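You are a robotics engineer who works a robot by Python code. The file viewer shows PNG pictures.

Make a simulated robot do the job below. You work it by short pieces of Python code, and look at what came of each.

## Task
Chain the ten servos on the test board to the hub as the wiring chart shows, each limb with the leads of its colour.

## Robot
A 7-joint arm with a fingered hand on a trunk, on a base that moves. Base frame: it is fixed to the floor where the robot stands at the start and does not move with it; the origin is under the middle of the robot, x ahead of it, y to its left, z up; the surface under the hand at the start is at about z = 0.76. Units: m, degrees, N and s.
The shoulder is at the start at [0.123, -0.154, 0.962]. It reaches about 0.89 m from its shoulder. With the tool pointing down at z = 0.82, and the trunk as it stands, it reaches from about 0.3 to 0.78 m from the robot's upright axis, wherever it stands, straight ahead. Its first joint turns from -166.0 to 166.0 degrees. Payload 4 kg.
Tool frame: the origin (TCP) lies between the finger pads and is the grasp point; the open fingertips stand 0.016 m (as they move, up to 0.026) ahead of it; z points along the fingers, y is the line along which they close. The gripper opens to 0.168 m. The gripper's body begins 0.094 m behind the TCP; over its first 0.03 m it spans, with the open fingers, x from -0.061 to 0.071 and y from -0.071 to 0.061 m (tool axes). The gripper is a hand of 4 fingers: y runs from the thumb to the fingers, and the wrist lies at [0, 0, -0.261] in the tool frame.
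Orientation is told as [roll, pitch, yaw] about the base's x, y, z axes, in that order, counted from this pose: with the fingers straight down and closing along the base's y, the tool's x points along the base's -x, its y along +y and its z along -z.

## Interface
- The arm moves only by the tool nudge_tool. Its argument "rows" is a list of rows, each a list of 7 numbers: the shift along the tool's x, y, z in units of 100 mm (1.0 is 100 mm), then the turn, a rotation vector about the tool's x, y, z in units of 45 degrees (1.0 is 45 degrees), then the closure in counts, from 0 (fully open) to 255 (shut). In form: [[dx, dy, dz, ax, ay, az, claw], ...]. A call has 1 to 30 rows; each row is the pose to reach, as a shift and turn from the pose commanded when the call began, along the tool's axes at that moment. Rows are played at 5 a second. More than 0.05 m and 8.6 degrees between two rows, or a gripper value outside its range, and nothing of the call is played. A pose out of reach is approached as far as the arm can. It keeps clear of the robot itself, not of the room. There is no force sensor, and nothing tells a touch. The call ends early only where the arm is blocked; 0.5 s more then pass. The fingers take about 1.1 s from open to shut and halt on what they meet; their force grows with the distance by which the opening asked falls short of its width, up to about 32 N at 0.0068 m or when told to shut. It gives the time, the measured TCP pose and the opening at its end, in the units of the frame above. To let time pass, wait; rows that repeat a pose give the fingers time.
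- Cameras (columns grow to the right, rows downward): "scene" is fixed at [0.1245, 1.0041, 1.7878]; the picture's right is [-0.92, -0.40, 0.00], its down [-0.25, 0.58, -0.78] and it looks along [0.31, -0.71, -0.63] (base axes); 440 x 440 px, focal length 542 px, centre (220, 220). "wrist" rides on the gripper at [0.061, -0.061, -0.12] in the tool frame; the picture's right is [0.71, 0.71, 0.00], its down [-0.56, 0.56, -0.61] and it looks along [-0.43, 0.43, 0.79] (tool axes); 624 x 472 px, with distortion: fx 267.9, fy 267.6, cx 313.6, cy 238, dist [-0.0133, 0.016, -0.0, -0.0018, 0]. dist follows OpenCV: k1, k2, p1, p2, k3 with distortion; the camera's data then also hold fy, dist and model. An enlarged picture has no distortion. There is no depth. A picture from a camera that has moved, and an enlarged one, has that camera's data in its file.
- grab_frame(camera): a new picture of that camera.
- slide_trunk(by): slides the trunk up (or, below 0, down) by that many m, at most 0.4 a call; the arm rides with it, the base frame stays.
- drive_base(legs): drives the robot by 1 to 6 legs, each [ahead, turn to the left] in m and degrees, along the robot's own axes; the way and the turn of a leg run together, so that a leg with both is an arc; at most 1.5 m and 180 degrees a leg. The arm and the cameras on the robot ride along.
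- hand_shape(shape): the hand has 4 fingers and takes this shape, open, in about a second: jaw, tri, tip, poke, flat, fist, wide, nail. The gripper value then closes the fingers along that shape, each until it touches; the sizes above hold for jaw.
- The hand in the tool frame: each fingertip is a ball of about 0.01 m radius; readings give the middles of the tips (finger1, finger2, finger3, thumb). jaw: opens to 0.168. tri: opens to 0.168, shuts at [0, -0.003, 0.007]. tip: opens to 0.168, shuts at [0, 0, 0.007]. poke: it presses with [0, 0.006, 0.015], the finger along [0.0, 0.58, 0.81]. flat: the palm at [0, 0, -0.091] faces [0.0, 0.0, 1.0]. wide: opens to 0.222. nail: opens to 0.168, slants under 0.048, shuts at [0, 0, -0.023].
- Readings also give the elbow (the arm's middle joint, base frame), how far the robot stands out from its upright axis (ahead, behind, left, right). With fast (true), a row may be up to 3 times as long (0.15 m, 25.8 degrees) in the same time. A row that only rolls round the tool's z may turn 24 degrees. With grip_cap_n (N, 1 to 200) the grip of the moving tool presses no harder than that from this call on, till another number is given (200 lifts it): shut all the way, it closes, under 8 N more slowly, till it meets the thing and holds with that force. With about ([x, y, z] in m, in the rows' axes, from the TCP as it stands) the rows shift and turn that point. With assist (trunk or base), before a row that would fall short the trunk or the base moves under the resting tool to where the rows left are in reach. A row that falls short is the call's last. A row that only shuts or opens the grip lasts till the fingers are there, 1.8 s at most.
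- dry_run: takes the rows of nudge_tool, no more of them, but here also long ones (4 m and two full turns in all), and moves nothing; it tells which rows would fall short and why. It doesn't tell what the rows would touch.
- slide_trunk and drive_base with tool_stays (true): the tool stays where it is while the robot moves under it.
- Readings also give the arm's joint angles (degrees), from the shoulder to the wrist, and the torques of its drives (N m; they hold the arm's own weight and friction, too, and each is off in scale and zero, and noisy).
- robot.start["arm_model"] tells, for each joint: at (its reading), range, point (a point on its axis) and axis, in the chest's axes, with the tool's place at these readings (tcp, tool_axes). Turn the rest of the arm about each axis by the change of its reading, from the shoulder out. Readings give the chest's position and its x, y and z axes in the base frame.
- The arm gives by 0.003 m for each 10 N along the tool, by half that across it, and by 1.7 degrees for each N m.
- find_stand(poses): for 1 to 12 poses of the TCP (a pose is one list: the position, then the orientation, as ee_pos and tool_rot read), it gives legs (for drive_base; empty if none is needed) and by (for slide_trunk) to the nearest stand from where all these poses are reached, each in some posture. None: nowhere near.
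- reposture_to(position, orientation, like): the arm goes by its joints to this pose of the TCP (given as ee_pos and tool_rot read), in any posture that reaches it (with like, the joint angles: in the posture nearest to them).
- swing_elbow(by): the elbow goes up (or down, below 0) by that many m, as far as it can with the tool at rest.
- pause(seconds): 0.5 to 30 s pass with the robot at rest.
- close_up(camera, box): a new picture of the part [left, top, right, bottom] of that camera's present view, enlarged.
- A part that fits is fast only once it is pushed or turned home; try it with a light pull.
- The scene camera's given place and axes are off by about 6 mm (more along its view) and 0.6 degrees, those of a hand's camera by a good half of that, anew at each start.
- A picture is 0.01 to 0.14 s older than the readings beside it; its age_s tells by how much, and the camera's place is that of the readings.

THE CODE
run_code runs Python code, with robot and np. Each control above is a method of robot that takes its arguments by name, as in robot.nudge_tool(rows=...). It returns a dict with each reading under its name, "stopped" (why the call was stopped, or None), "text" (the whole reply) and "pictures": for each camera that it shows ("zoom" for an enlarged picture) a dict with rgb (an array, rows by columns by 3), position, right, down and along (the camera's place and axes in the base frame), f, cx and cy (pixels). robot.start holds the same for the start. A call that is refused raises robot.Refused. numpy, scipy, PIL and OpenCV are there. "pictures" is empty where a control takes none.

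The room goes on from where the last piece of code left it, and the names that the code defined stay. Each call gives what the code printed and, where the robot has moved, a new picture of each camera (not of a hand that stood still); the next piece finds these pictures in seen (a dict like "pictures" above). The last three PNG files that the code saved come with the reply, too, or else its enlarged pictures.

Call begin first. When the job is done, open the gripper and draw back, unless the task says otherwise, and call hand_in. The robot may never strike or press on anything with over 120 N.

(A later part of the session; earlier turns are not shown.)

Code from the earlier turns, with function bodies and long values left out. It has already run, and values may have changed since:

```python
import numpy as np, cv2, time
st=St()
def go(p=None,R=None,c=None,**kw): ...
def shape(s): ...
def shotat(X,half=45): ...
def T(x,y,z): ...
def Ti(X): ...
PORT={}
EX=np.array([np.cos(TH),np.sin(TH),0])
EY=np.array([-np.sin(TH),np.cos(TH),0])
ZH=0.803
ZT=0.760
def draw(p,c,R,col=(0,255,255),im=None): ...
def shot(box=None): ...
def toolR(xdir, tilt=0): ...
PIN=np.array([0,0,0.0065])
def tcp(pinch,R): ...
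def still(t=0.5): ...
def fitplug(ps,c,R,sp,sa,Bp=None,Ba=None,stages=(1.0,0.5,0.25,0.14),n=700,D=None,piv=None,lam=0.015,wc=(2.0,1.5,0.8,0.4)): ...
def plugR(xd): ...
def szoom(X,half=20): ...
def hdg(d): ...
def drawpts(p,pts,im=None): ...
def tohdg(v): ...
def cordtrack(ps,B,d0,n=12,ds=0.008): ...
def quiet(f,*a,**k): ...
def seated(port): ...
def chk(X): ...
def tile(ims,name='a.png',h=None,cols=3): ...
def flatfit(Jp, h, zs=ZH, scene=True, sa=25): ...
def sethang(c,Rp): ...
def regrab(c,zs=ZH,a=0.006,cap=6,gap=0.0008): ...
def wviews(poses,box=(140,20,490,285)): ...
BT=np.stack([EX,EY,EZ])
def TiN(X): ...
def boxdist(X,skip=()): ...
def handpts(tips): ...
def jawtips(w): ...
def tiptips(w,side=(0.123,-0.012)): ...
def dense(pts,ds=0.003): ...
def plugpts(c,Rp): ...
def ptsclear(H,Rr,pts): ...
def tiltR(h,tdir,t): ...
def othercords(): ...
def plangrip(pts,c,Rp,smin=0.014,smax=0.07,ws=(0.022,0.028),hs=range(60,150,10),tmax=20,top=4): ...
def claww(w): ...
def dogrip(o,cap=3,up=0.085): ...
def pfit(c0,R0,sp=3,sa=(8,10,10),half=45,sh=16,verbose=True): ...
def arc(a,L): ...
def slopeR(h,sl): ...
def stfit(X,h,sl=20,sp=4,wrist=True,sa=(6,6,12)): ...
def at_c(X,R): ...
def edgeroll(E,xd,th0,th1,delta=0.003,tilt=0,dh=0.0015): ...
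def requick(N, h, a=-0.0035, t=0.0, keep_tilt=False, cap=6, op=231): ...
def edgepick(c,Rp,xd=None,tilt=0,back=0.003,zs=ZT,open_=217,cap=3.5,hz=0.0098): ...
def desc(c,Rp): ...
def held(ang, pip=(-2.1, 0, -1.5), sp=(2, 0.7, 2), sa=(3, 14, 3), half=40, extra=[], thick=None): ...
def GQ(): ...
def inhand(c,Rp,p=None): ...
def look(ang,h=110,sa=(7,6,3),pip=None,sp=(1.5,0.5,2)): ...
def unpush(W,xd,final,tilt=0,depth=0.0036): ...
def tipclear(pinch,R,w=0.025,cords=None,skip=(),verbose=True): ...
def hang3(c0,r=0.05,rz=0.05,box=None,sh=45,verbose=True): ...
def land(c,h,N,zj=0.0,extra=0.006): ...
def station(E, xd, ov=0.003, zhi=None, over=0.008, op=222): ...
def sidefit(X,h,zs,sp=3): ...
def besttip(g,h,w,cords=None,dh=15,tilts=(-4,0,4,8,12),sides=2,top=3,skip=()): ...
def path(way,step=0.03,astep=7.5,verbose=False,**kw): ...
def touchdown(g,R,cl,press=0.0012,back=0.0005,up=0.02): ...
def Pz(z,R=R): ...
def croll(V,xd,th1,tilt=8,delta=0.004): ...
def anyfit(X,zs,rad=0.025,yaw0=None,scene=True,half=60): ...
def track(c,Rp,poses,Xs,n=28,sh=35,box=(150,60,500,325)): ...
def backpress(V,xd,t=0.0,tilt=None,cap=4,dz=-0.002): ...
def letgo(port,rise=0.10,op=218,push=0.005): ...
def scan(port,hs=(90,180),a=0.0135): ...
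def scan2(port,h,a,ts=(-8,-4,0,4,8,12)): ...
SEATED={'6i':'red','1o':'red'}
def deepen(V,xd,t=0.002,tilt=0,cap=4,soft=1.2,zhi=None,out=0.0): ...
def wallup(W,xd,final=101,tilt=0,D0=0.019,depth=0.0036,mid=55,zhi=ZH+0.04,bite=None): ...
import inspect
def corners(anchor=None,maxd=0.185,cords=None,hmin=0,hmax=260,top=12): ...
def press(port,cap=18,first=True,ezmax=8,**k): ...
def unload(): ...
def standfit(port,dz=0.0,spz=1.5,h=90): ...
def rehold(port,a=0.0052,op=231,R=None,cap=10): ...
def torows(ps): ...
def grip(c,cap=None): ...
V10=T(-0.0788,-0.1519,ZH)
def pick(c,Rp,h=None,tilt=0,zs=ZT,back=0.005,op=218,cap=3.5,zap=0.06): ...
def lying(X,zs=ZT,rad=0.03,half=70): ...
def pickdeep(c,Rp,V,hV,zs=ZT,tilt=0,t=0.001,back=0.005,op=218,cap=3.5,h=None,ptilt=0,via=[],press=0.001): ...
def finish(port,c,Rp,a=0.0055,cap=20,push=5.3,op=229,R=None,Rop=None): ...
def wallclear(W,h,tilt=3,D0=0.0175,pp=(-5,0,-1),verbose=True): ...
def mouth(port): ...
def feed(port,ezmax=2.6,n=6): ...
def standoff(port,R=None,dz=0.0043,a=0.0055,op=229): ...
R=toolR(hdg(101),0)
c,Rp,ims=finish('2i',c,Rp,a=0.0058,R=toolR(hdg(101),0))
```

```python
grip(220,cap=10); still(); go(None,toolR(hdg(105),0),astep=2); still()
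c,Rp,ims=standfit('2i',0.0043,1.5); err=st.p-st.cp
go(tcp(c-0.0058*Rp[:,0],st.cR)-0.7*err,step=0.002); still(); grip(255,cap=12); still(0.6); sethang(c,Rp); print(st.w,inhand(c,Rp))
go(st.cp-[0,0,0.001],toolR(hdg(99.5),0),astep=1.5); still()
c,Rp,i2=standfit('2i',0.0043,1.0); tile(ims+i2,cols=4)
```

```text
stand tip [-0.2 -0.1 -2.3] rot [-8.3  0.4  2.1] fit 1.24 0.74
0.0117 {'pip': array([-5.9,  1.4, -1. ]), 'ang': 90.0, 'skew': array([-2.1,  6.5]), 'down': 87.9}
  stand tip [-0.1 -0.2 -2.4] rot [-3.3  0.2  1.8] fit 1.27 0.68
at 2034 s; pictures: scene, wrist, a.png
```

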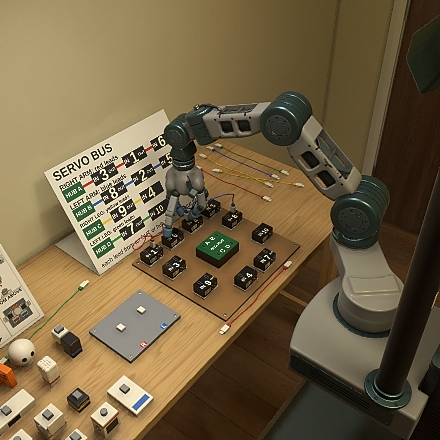

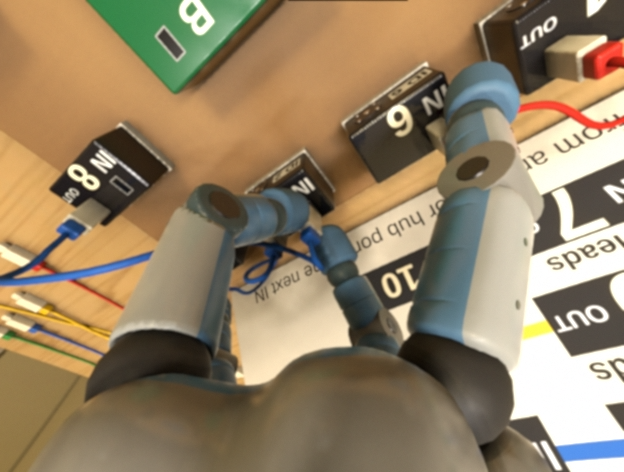

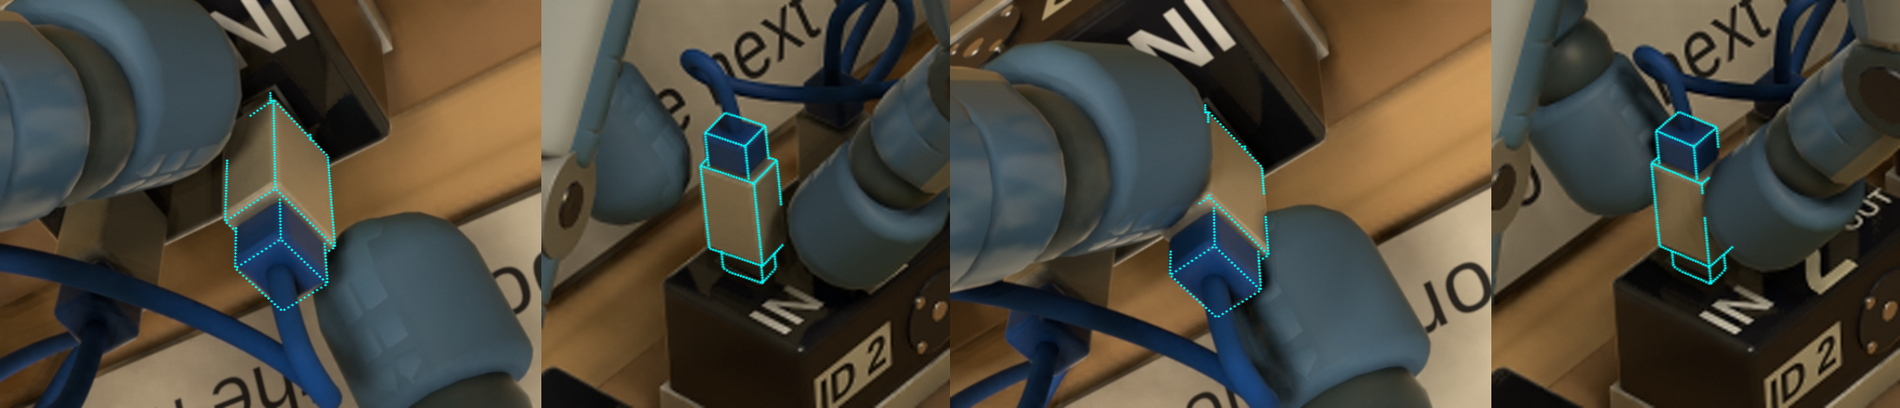

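```python
def pushin(port,cap=20,ezmax=7.5,n=9):
    h=90 if (st.R[:,0]@EY)>0 else 270; grip(255,cap=cap); dz=st.dz if hasattr(st,'dz') else 0.0045
    for i in range(n):
        z0=st.p[2]; go(st.cp-[0,0,0.0018]); still(); ez=(st.p-st.cp)[2]*1000; hp=((st.p+st.R@PIN)[2]-ZH)*1000
        dz=max(0,dz+0.7*(st.p[2]-z0)); c,Rp,ims=quiet(standfit,port,dz,1.0,h); tip=(Ti(c+0.017*Rp[:,0])-Ti(PORT[port]))*1000; dz=(tip[2]+7)/1000
        A=BT@Rp; lean=np.degrees(A[:2,0]); yaw=np.degrees(np.arctan(A[1,1]/A[0,1]))
        print('  ez %.1f hp %.1f'%(ez,hp),'tip',np.round(tip,1),'lean',np.round(lean,1),'yaw %.1f'%yaw,'w',st.w)
        if (tip[2]<-6.4 and ez>4.5) or ez>ezmax or hp<10.8: break
        lat=np.clip(lean,-3,3)*np.pi/180*0.018*0.6
        if np.abs(lean).max()>1.5: go(st.cp+lat[0]*EX*0.6+lat[1]*EY)
    st.e=tip; return c,Rp,ims
go(None,toolR(hdg(98),0),astep=1.5); st.dz=0.0046
c,Rp,ims=pushin('2i'); tile(ims)
```

```text
ez 0.7 hp 19.2 tip [ 0.  -0.2 -2.5] lean [-2.2 -0.5] yaw 1.0 w 0.0116
  ez 2.5 hp 19.2 tip [-0.1  0.  -2.4] lean [-1.1 -2.6] yaw 1.5 w 0.0117
  ez 3.4 hp 18.3 tip [-0.1 -0.1 -2.5] lean [-1.2  0.2] yaw 2.4 w 0.0125
  ez 3.7 hp 16.8 tip [ 0.3  0.2 -3.2] lean [-0.3 -0.1] yaw 1.6 w 0.013
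  ez 4.2 hp 15.5 tip [ 0.2  0.1 -5.5] lean [-0.3  0.9] yaw 2.3 w 0.013
  ez 3.3 hp 12.8 tip [ 0.1  0.  -7.4] lean [-0.3  1.2] yaw 3.0 w 0.0131
  ez 4.7 hp 12.4 tip [ 0.1 -0.  -7.4] lean [0.2 0.6] yaw 2.8 w 0.0132
at 2043 s; pictures: scene, wrist, a.png
```

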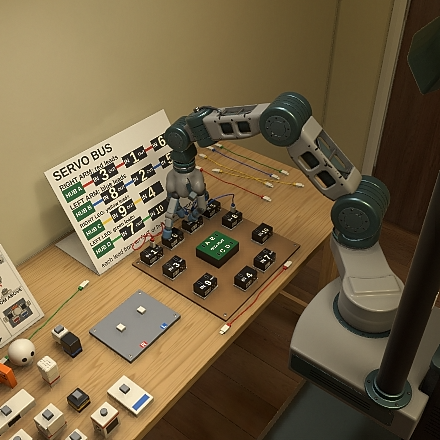

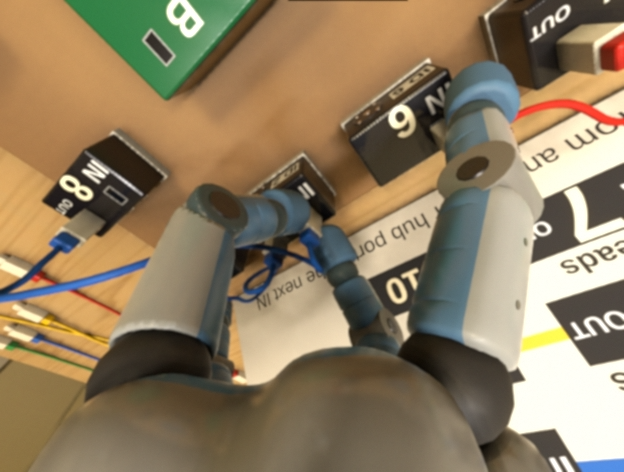

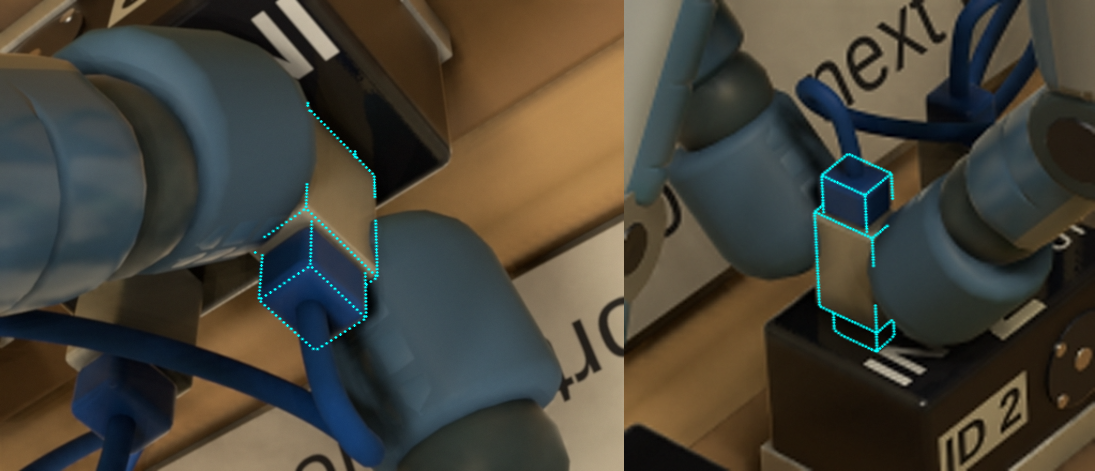

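```python
def release(port,op=190,rise=0.10,shift=np.zeros(3)):
    unload(); grip(255,cap=5)
    path([(None,None,236),(None,None,224),(st.cp+[0,0,0.002],None,212),(None,None,op),(None,None,op)]); still()
    path([(st.cp+[0,0,0.03]+shift,None,op,0.006),(st.cp+[0,0,rise]+shift,None,op,0.012)]); still(); SEATED[port]=st.col
def allseated(keys=None):
    col=st.col; out=[]
    for k in (keys or SEATED): st.col=SEATED[k]; out+=seated(k)
    st.col=col; return out
release('2i'); go(T(0.02,-0.10,0.97),toolR(hdg(135)),218,step=0.02); still()
ims=allseated(); tile(ims+[szoom(T(0.10,-0.07,0.82),34)['rgb'],shot([140,20,490,285])['rgb']],cols=4)
```

```text
6i seat dz 1.7 tilt [-0.3 -3.1 -2.2] fit 1.55 0.78
1o seat dz -0.0 tilt [-0.8 -0.6  1.6] fit 1.33 0.8
2o seat dz -0.0 tilt [-1.3 -2.1  1.6] fit 1.08 0.77
5i seat dz -0.0 tilt [ 0.  -1.9  1.8] fit 1.21 0.55
8o seat dz -0.1 tilt [-0.  -1.8  1.1] fit 1.31 0.74
2i seat dz -0.2 tilt [-1.3 -0.9  0.3] fit 1.45 0.79
at 2053 s; pictures: scene, wrist, a.png
```

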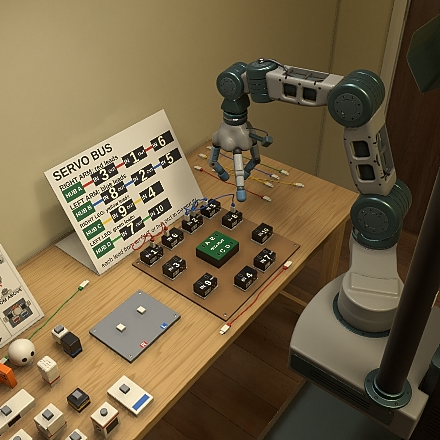

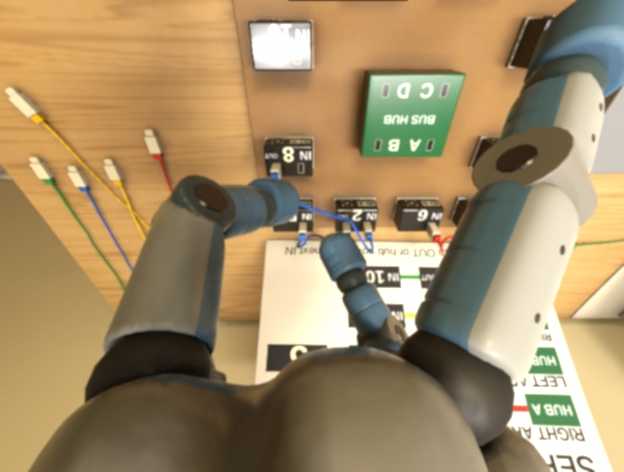

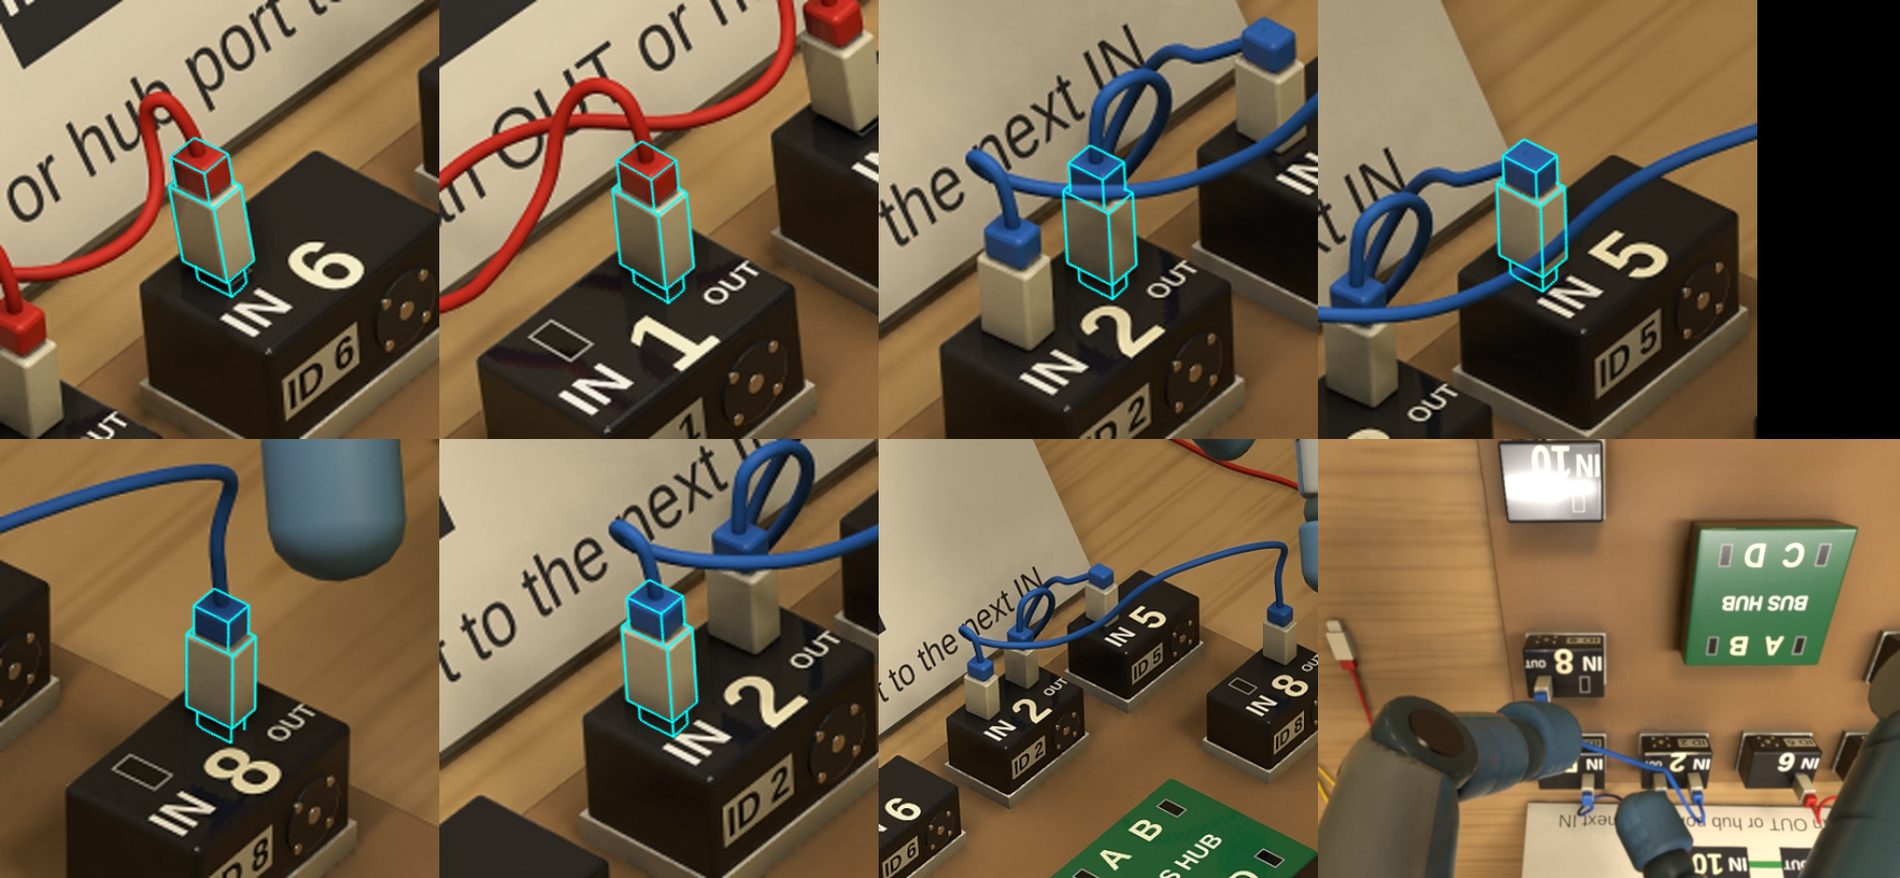

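```python
st.col='red'
go(T(0.10,0.03,0.96),toolR(hdg(100)),step=0.02); shape('jaw'); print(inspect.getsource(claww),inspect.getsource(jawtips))
go(T(0.125,0.05,0.92),toolR(hdg(90)),claww(0.03),step=0.02); still()
z=szoom(PORT['6i']+[0,0,0.014],12); w=shotat(PORT['6i']+[0,0,0.014],30)
c,Rp,s_,x=fitplug([z,w],PORT['6i']+[0,0,0.011],plugR(hdg(90)),[0.5,0.5,1.5],[4,8,8],piv=np.array([0.013,0,0])); print(np.round(x,1),s_); desc(c,Rp); print((Ti(c+0.017*Rp[:,0])-Ti(PORT['6i']))*1000)
ps=[shotat(PORT['6i']+[0,0,0.014],80),szoom(PORT['6i']+[0,0,0.014]+0.03*EY,25)]
go(T(0.125,0.09,0.92),toolR(hdg(150)),step=0.02); still(); ps.append(shotat(PORT['6i']+[0,0,0.014],80))
pts,s=cordtrack(ps,c-0.016*Rp[:,0],-Rp[:,0],n=29); print(s,np.round(TiN(pts[::2])*1000).astype(int).tolist())
tile([draw(z,c,Rp),draw(w,c,Rp)]+[drawpts(p,pts) for p in ps])
```

```text
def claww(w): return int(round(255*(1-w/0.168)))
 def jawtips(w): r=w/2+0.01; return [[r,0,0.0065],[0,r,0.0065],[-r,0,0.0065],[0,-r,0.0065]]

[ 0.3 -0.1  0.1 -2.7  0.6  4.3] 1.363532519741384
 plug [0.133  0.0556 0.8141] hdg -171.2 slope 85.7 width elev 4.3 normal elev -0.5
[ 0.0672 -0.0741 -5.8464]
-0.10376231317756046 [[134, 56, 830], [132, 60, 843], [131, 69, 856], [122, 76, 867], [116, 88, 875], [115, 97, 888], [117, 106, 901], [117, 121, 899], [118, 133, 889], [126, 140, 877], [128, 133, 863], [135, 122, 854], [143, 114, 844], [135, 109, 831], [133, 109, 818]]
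at 2060 s; pictures: scene, wrist, a.png
```

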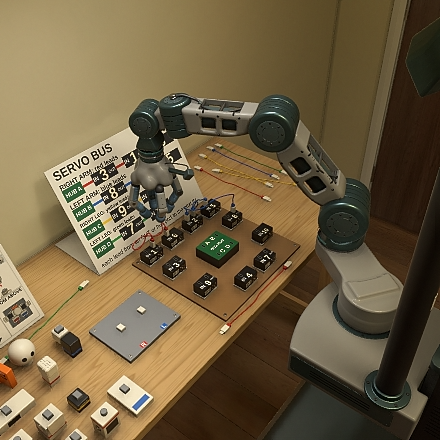

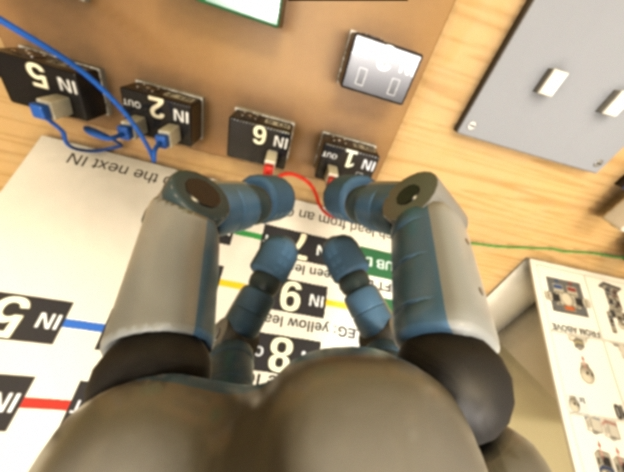

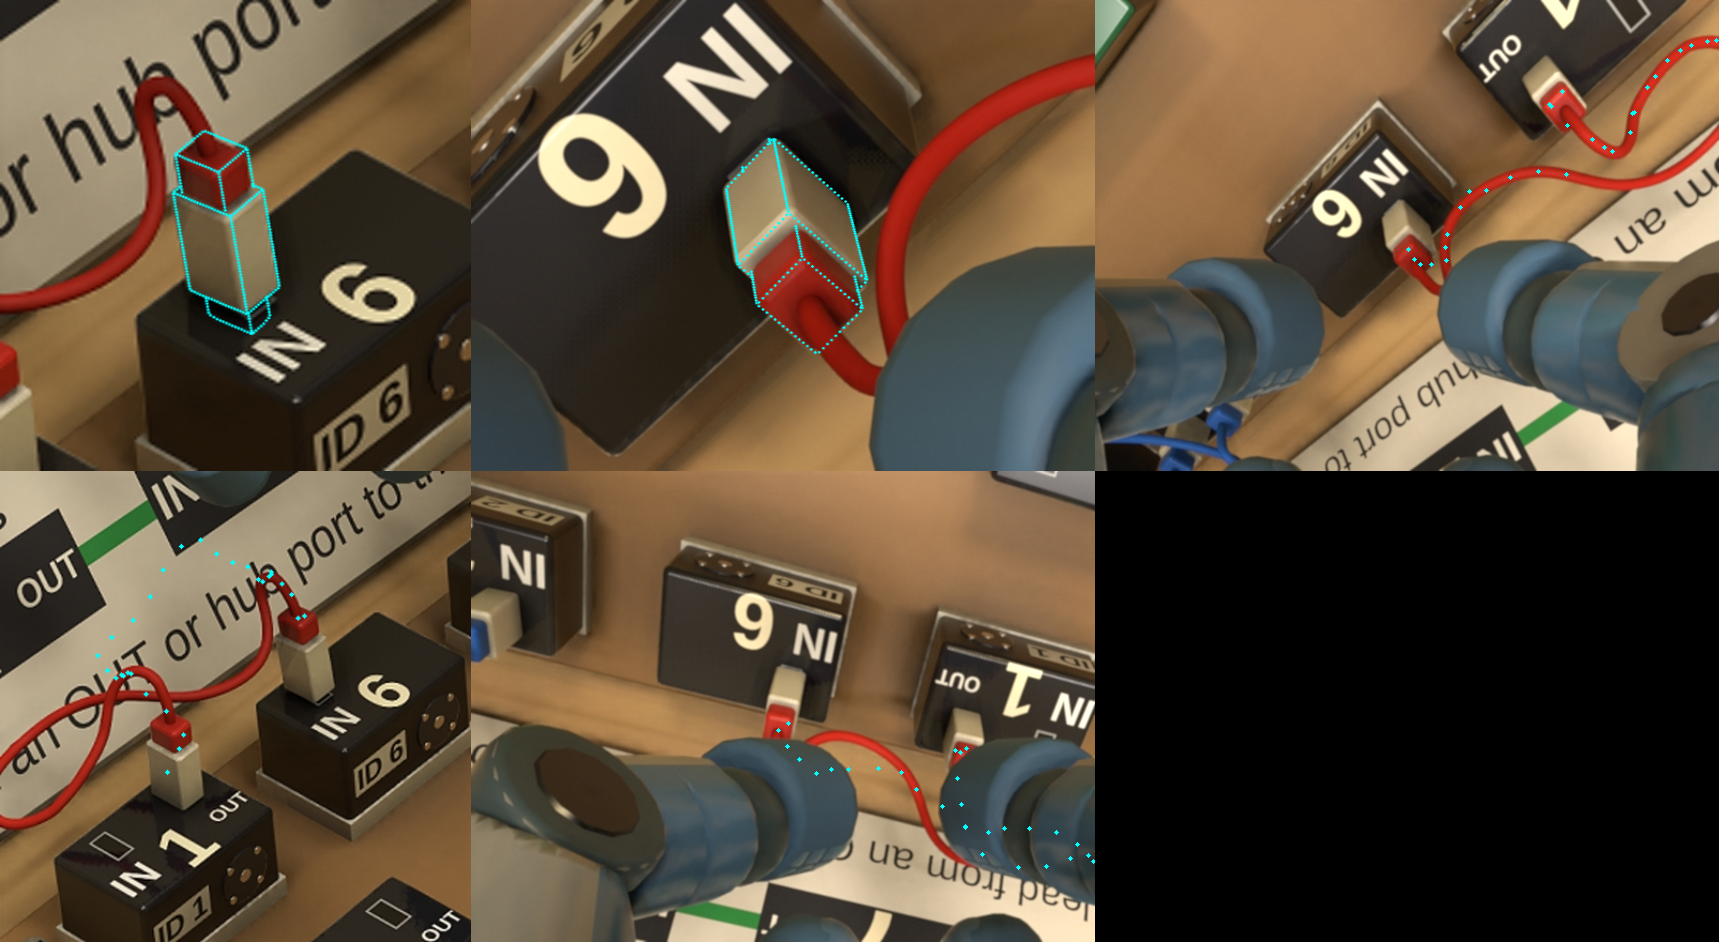

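```python
def jawseat(port,c,Rp,h=90,a=0.0055,w=0.03,cap=16,push=6.0):
    R=toolR(hdg(h)); cl=claww(w); g=c-a*Rp[:,0]
    go(np.r_[tcp(g,R)[:2],max(st.cp[2],0.90)],R,cl,step=0.02)
    path([(tcp(g+[0,0,0.04],R),R,cl,0.012),(tcp(g,R),R,cl,0.005),(None,None,cl)]); still(); e=st.p-st.cp; print('  at',np.round(BT@e*1000,1)); assert np.abs(e).max()<0.004
    go(st.cp-0.7*e); grip(255,cap=6); still(0.6); grip(255,cap=cap); print('  w',st.w,np.round(st.tips*1000,1).tolist())
    for i in range(2):
        dv=PORT[port]-(st.p+st.R@PIN); dv[2]=0; go(st.cp+0.8*dv-[0,0,0.001]); still()
    log=[]
    for i in range(8):
        go(st.cp-[0,0,0.0016]); still(); ez=(st.p-st.cp)[2]*1000; g=(Ti(st.p+st.R@PIN)-Ti(PORT[port]))*1000; log.append((round(float(ez),1),np.round(g,1).tolist()))
        if ez>push or g[2]<11: break
    print('  push',log); z=szoom(PORT[port]+[0,0,0.014],12)
    unload(); grip(255,cap=5); path([(None,None,232),(None,None,220),(None,None,cl),(None,None,cl)]); still()
    path([(st.cp+[0,0,0.03],None,cl,0.006),(st.cp+[0,0,0.09],None,cl,0.012)]); still(); return [z['rgb']]
ims=jawseat('6i',c,Rp); c,Rp,i2=standfit('6i',0.0,1.5); tile(ims+i2+seated('6i'),cols=4)
```

```text
at [-0.5  1.4  0.8]
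  w 0.0087 [[11.2, 0.7, 7.3], [-0.5, 12.3, 6.5], [-12.0, 0.3, 6.3], [0.2, -13.6, 5.9]]
  push [(4.2, [-0.8, 0.3, 16.6]), (3.8, [0.4, -1.1, 14.6]), (3.4, [0.5, -0.7, 12.6]), (4.7, [0.6, -0.9, 12.3]), (6.1, [0.7, -0.6, 12.1])]
  stand tip [-0.7  0.5 -6.5] rot [-0.   0.9 -1.2] fit 1.46 0.81
6i seat dz -0.5 tilt [-0.1 -0.7  0.5] fit 1.43 0.79
at 2082 s; pictures: scene, wrist, a.png
```

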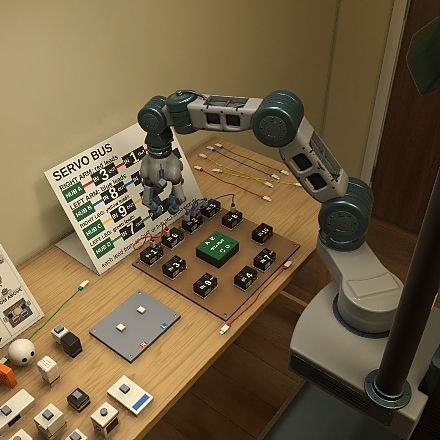

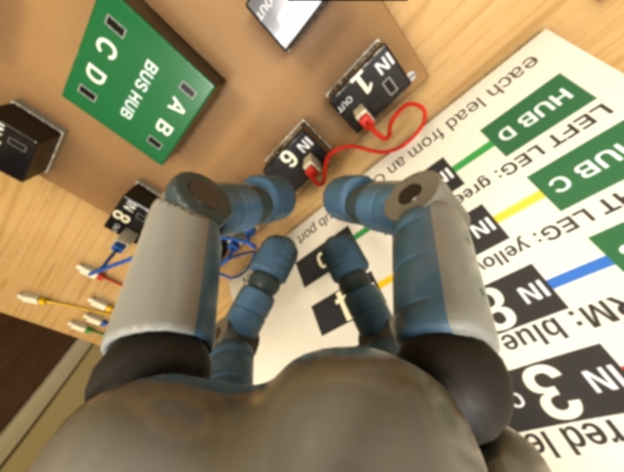

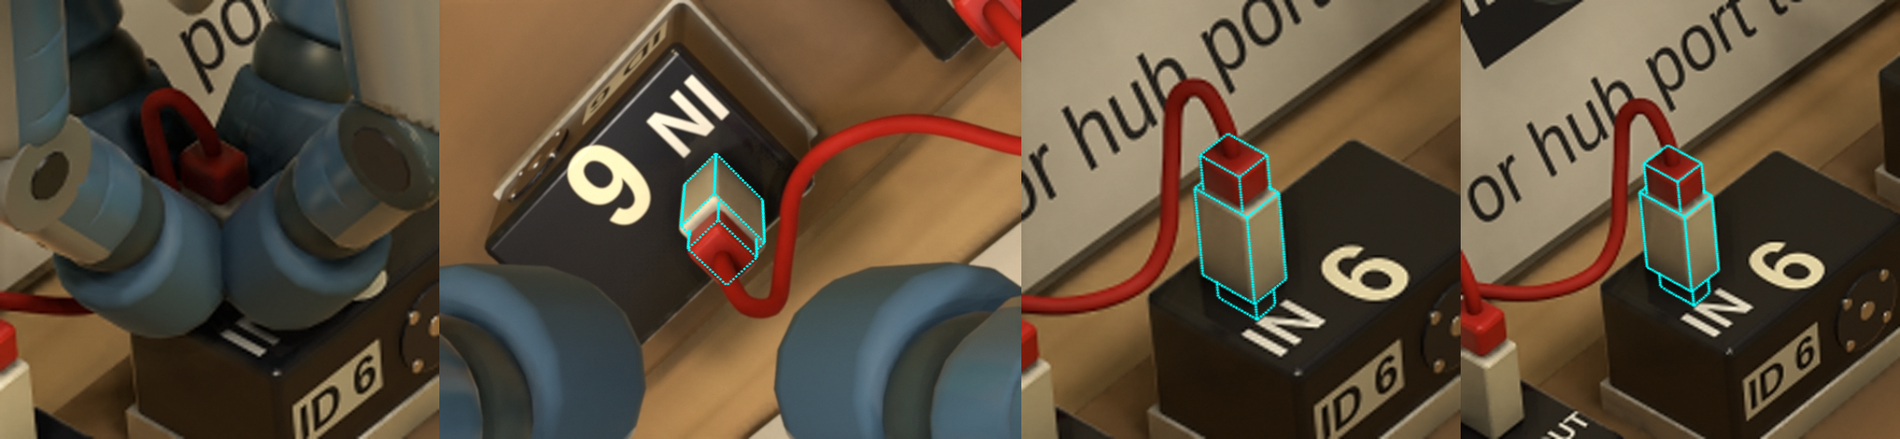

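```python
go(T(0.06,-0.05,0.97),toolR(hdg(120)),step=0.025); shape('tip'); grip(218,cap=8)
go(T(0.05,-0.28,0.97),toolR(hdg(178)),218,step=0.025); go(T(0.06,-0.29,0.89),step=0.02); still()
c,Rp,ims=lying(T(0.037,-0.29,ZT),rad=0.02,half=50); tile(ims+[shot()['rgb']]); print(st.r['joint angles'])
```

```text
plug at [ 0.0365 -0.2904  0.7639] heading in table frame -179.6 fit 0.81 1.94 0.89
[72.5, -55.3, 34.5, 74.1, 0.3, 71.3, -105.1]
at 2092 s; pictures: scene, wrist, a.png
```

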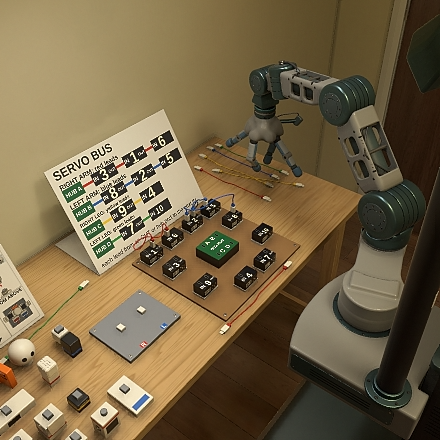

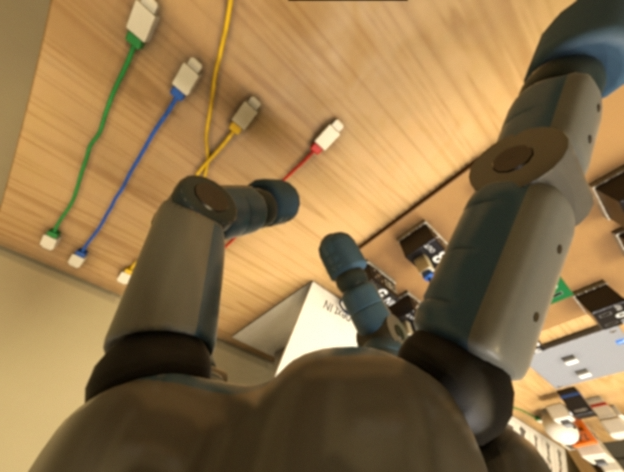

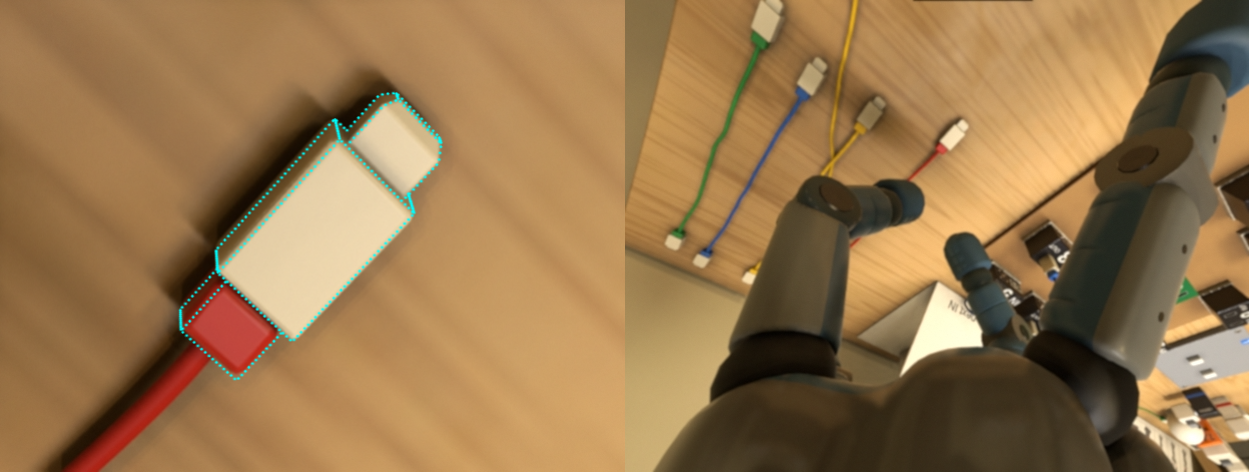

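```python
def dragto(c,Rp,X,h,zs=ZT,back=0.005,via=[]):
    R=toolR(Rp[:,0]); g=c-back*Rp[:,0]; g[2]=zs+0.0103
    go(tcp(g+[0,0,0.06],R),R,218,step=0.02,astep=7); touchdown(g,R,218,press=0.001,back=0.0004); grip(255,cap=3.5); still(0.5); print(' w',st.w)
    z=st.cp[2]+0.004; R2=toolR(hdg(h))
    way=[(np.r_[st.cp[:2],z],None,255,0.002)]+[(np.r_[v[:2],z],toolR(hdg(hv)),255,0.008) for v,hv in via]+[(np.r_[X[:2],z],R2,255,0.008),(None,None,255)]
    path(way,astep=4); w=st.w; print(' after drag w',w)
    path([(np.r_[X[:2],z-0.003]-0.004*hdg(h),None,255,0.002),(None,None,230),(None,None,218),(None,None,218),(np.r_[X[:2],z+0.02],None,218,0.006),(np.r_[X[:2],z+0.09],None,218,0.02)]); still(); return w
w=dragto(c,Rp,T(-0.13,-0.215,0),172)
c,Rp,ims=lying(T(-0.13,-0.215,ZT),rad=0.02,half=70); tile(ims+[shot()['rgb']])
```

```text
w 0.009
 after drag w 0.0074
plug at [-0.1311 -0.2144  0.7639] heading in table frame 172.2 fit 0.79 1.85 0.87
at 2107 s; pictures: scene, wrist, a.png
```

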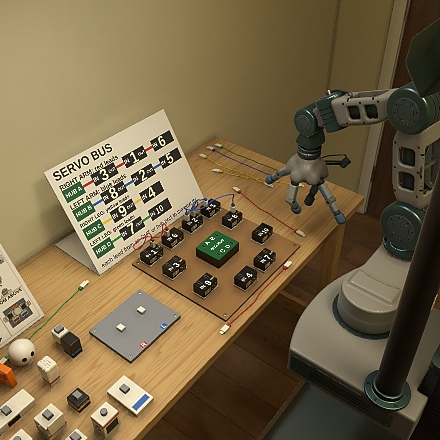

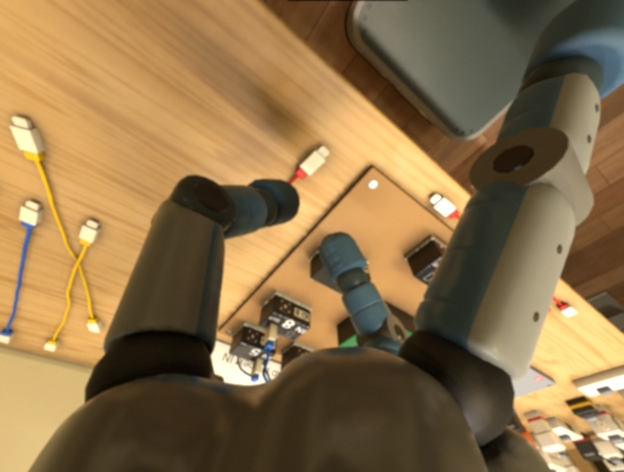

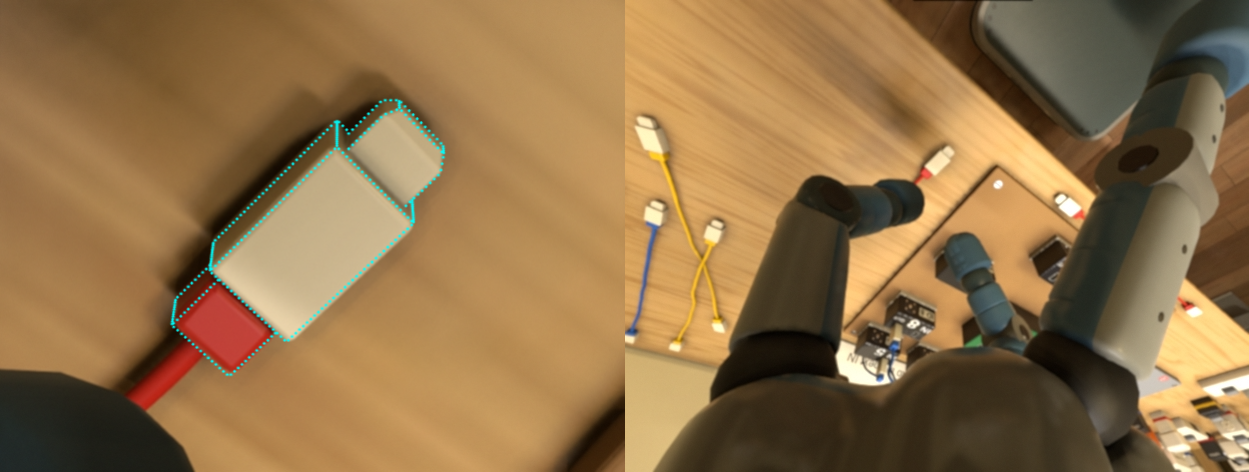

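```python
wallclear(T(-0.062,-0.1519,ZH),90)
ims=pickdeep(c,Rp,V10,225,tilt=2); tile(ims)
```

```text
wall [-0.062  -0.1519] 90 3 [ 4.   5.3 25.2  5.3]
pick err [-0.7  1.9  1.8] [0.  1.  2.1] w 0.0093 [[13.8, 6.9], [-13.3, 5.7]]
 deepen err [-1.3  0.4 -0.3] 0.0089 0.0076
fit 1.51 0.74 {'pip': array([-3.9, -0.6, -1.5]), 'ang': -4.1, 'skew': array([-0.3, -0.4]), 'down': -1.9} w 0.007
at 2123 s; pictures: scene, wrist, a.png
```

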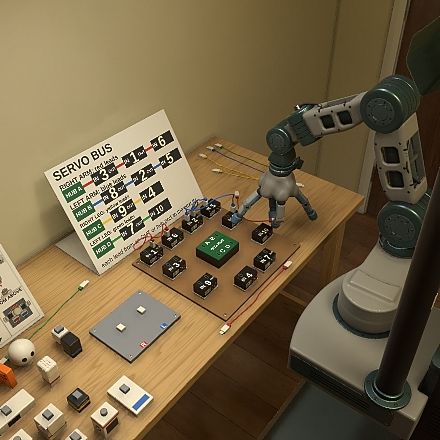

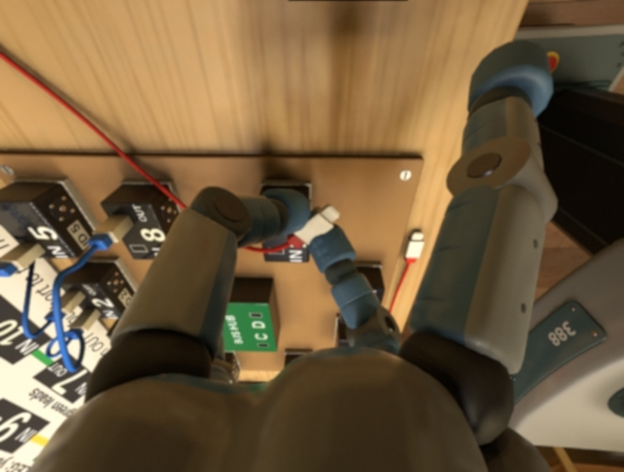

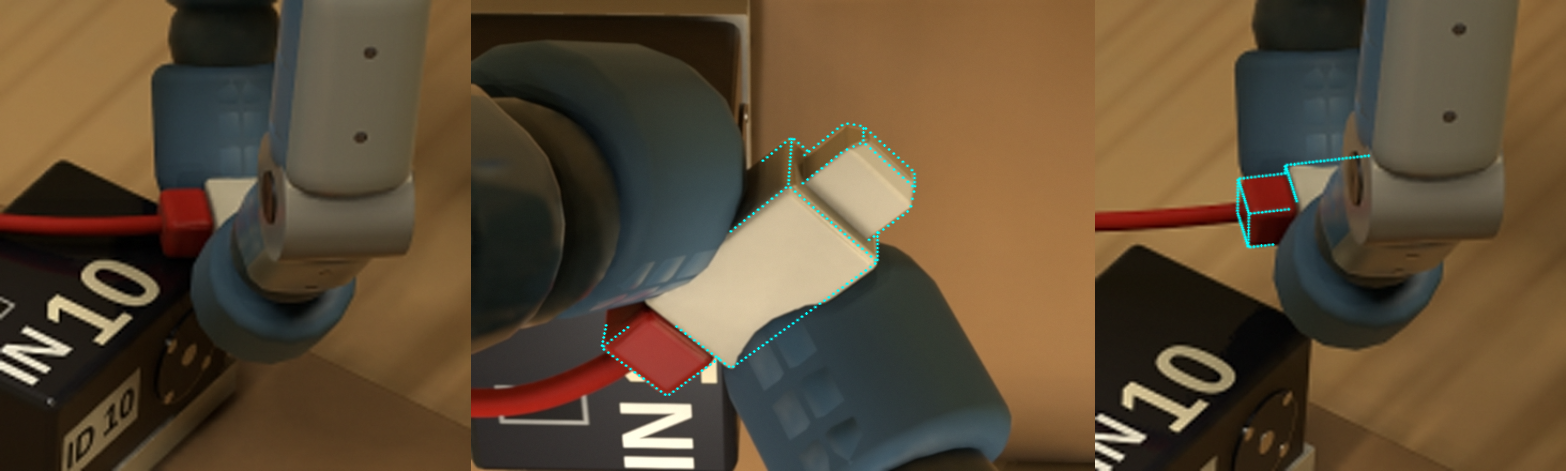

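```python
path([(T(-0.085,-0.19,0.85),toolR(hdg(190)),255,0.008),(T(-0.075,-0.20,0.85),toolR(hdg(130)),255,0.008),(T(-0.062,-0.18,0.84),toolR(hdg(90),5),255,0.008)],astep=6)
ims=look(-4,None)
assert abs(st.d['ang'])<8
a=wallup(T(-0.062,-0.1519,ZH),hdg(90),final=93,tilt=5,D0=0.016,zhi=0.834)
go(T(-0.05,-0.19,0.86),toolR(hdg(100)),step=0.008)
ims+=look(88,None,sa=(7,10,3),sp=(2,0.5,2)); tile(ims,cols=4)
```

```text
fit 1.1 0.85 {'pip': array([-2.9, -0.1,  0. ]), 'ang': -2.3, 'skew': array([-0.5,  0.4]), 'down': 2.5} w 0.007
 wall err [-0.4  0.6 -0.6] 0.0061
fit 1.18 0.73 {'pip': array([-0.1, -0.2,  1.2]), 'ang': 88.4, 'skew': array([-2.8,  1.6]), 'down': 87.0} w 0.0063
at 2140 s; pictures: scene, wrist, a.png
```

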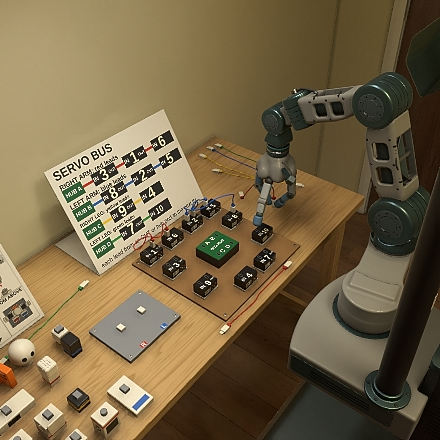

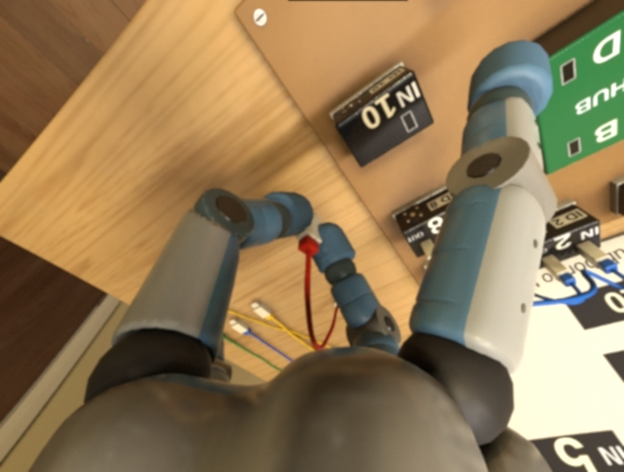

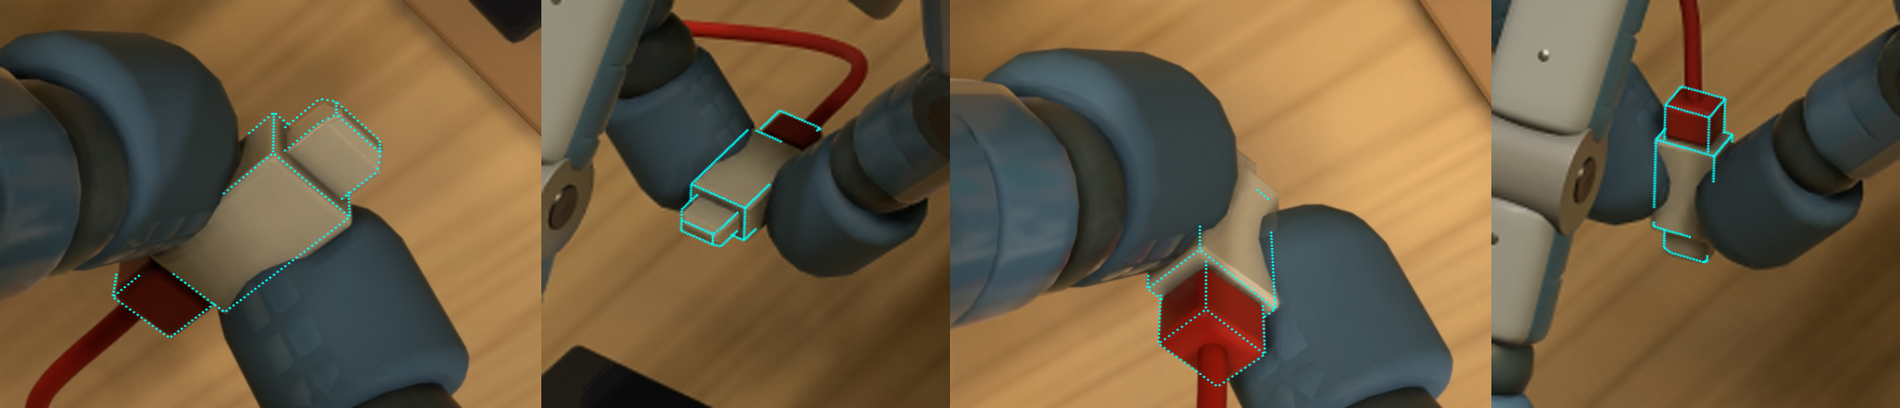

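```python
grip(255,cap=6); st.hold=(st.ct.copy(),st.Rt.copy(),dict(st.d))
path([(T(-0.02,-0.21,0.92),toolR(hdg(95)),255,0.01),(T(0.01,-0.21,0.99),toolR(hdg(90)),255,0.01),(T(0.0,-0.20,1.04),None,255,0.008),(T(-0.012,-0.19,1.065),None,255,0.008)],astep=5); still(2)
print(st.w,st.r['joint angles'])
c,Rp,hh,ims=hang3(T(-0.01,-0.22,0.86)); tile(ims+[szoom(T(-0.01,-0.22,0.95),60)['rgb']])
```

```text
0.0051 [65.1, -57.9, 7.7, 76.5, 0.7, 95.7, -7.6]
hanging at [ 0.0212 -0.2214  0.8633] face normal 158.9 down 89 fit 1.8
at 2149 s; pictures: scene, wrist, a.png
```

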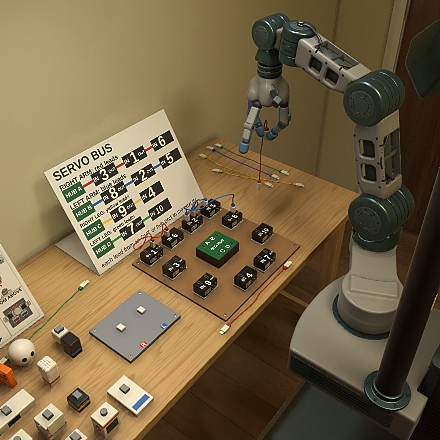

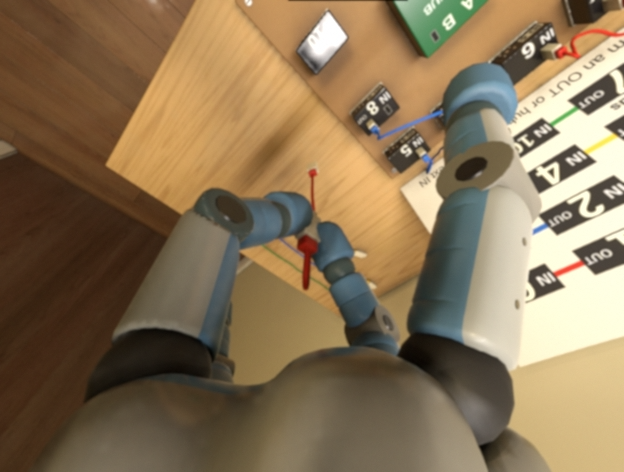

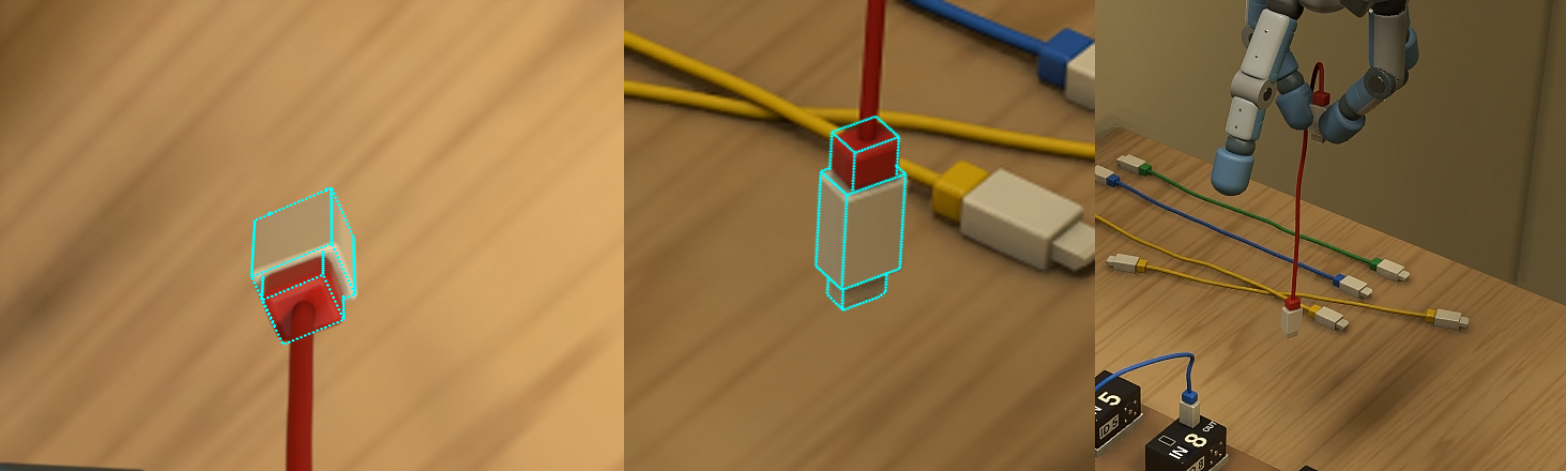

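```python
off=st.cp-c
path([(T(-0.015,-0.19,0.865)+off,None,255,0.008),(T(-0.012,0.0,0.865)+off,None,255,0.012),(T(-0.01,0.026,0.865)+off,None,255,0.006)]); still(2); print(st.r['joint angles'])
c,Rp,hh,ims=hang3(st.cp-off,r=0.025,rz=0.015)
hb=hh+180 if hh>90 else hh
Jp,h=land(c,hb,T(-0.010,0.024,ZH)); print(Ti(Jp),h,Ti(st.p),st.w)
c2,Rp2,hh2,ims=flatfit(Jp,h); tile(ims+[shot()['rgb']])
```

```text
[41.8, -73.1, -1.5, 87.1, -0.3, 94.2, 31.8]
hanging at [-0.0145  0.0243  0.8611] face normal 158.4 down 89 fit 2.3
hanging at [-0.0104  0.0252  0.8337] face normal 158.6 down 88 fit 2.22
[0.0272 0.0094 0.799 ] 338.61037851898556 [-0.0017  0.0433  0.992 ] 0.0059
 flat at [0.009  0.0204 0.8081] boot hdg 337.3 slope -1 fit 2.16 0.93
at 2165 s; pictures: scene, wrist, a.png
```

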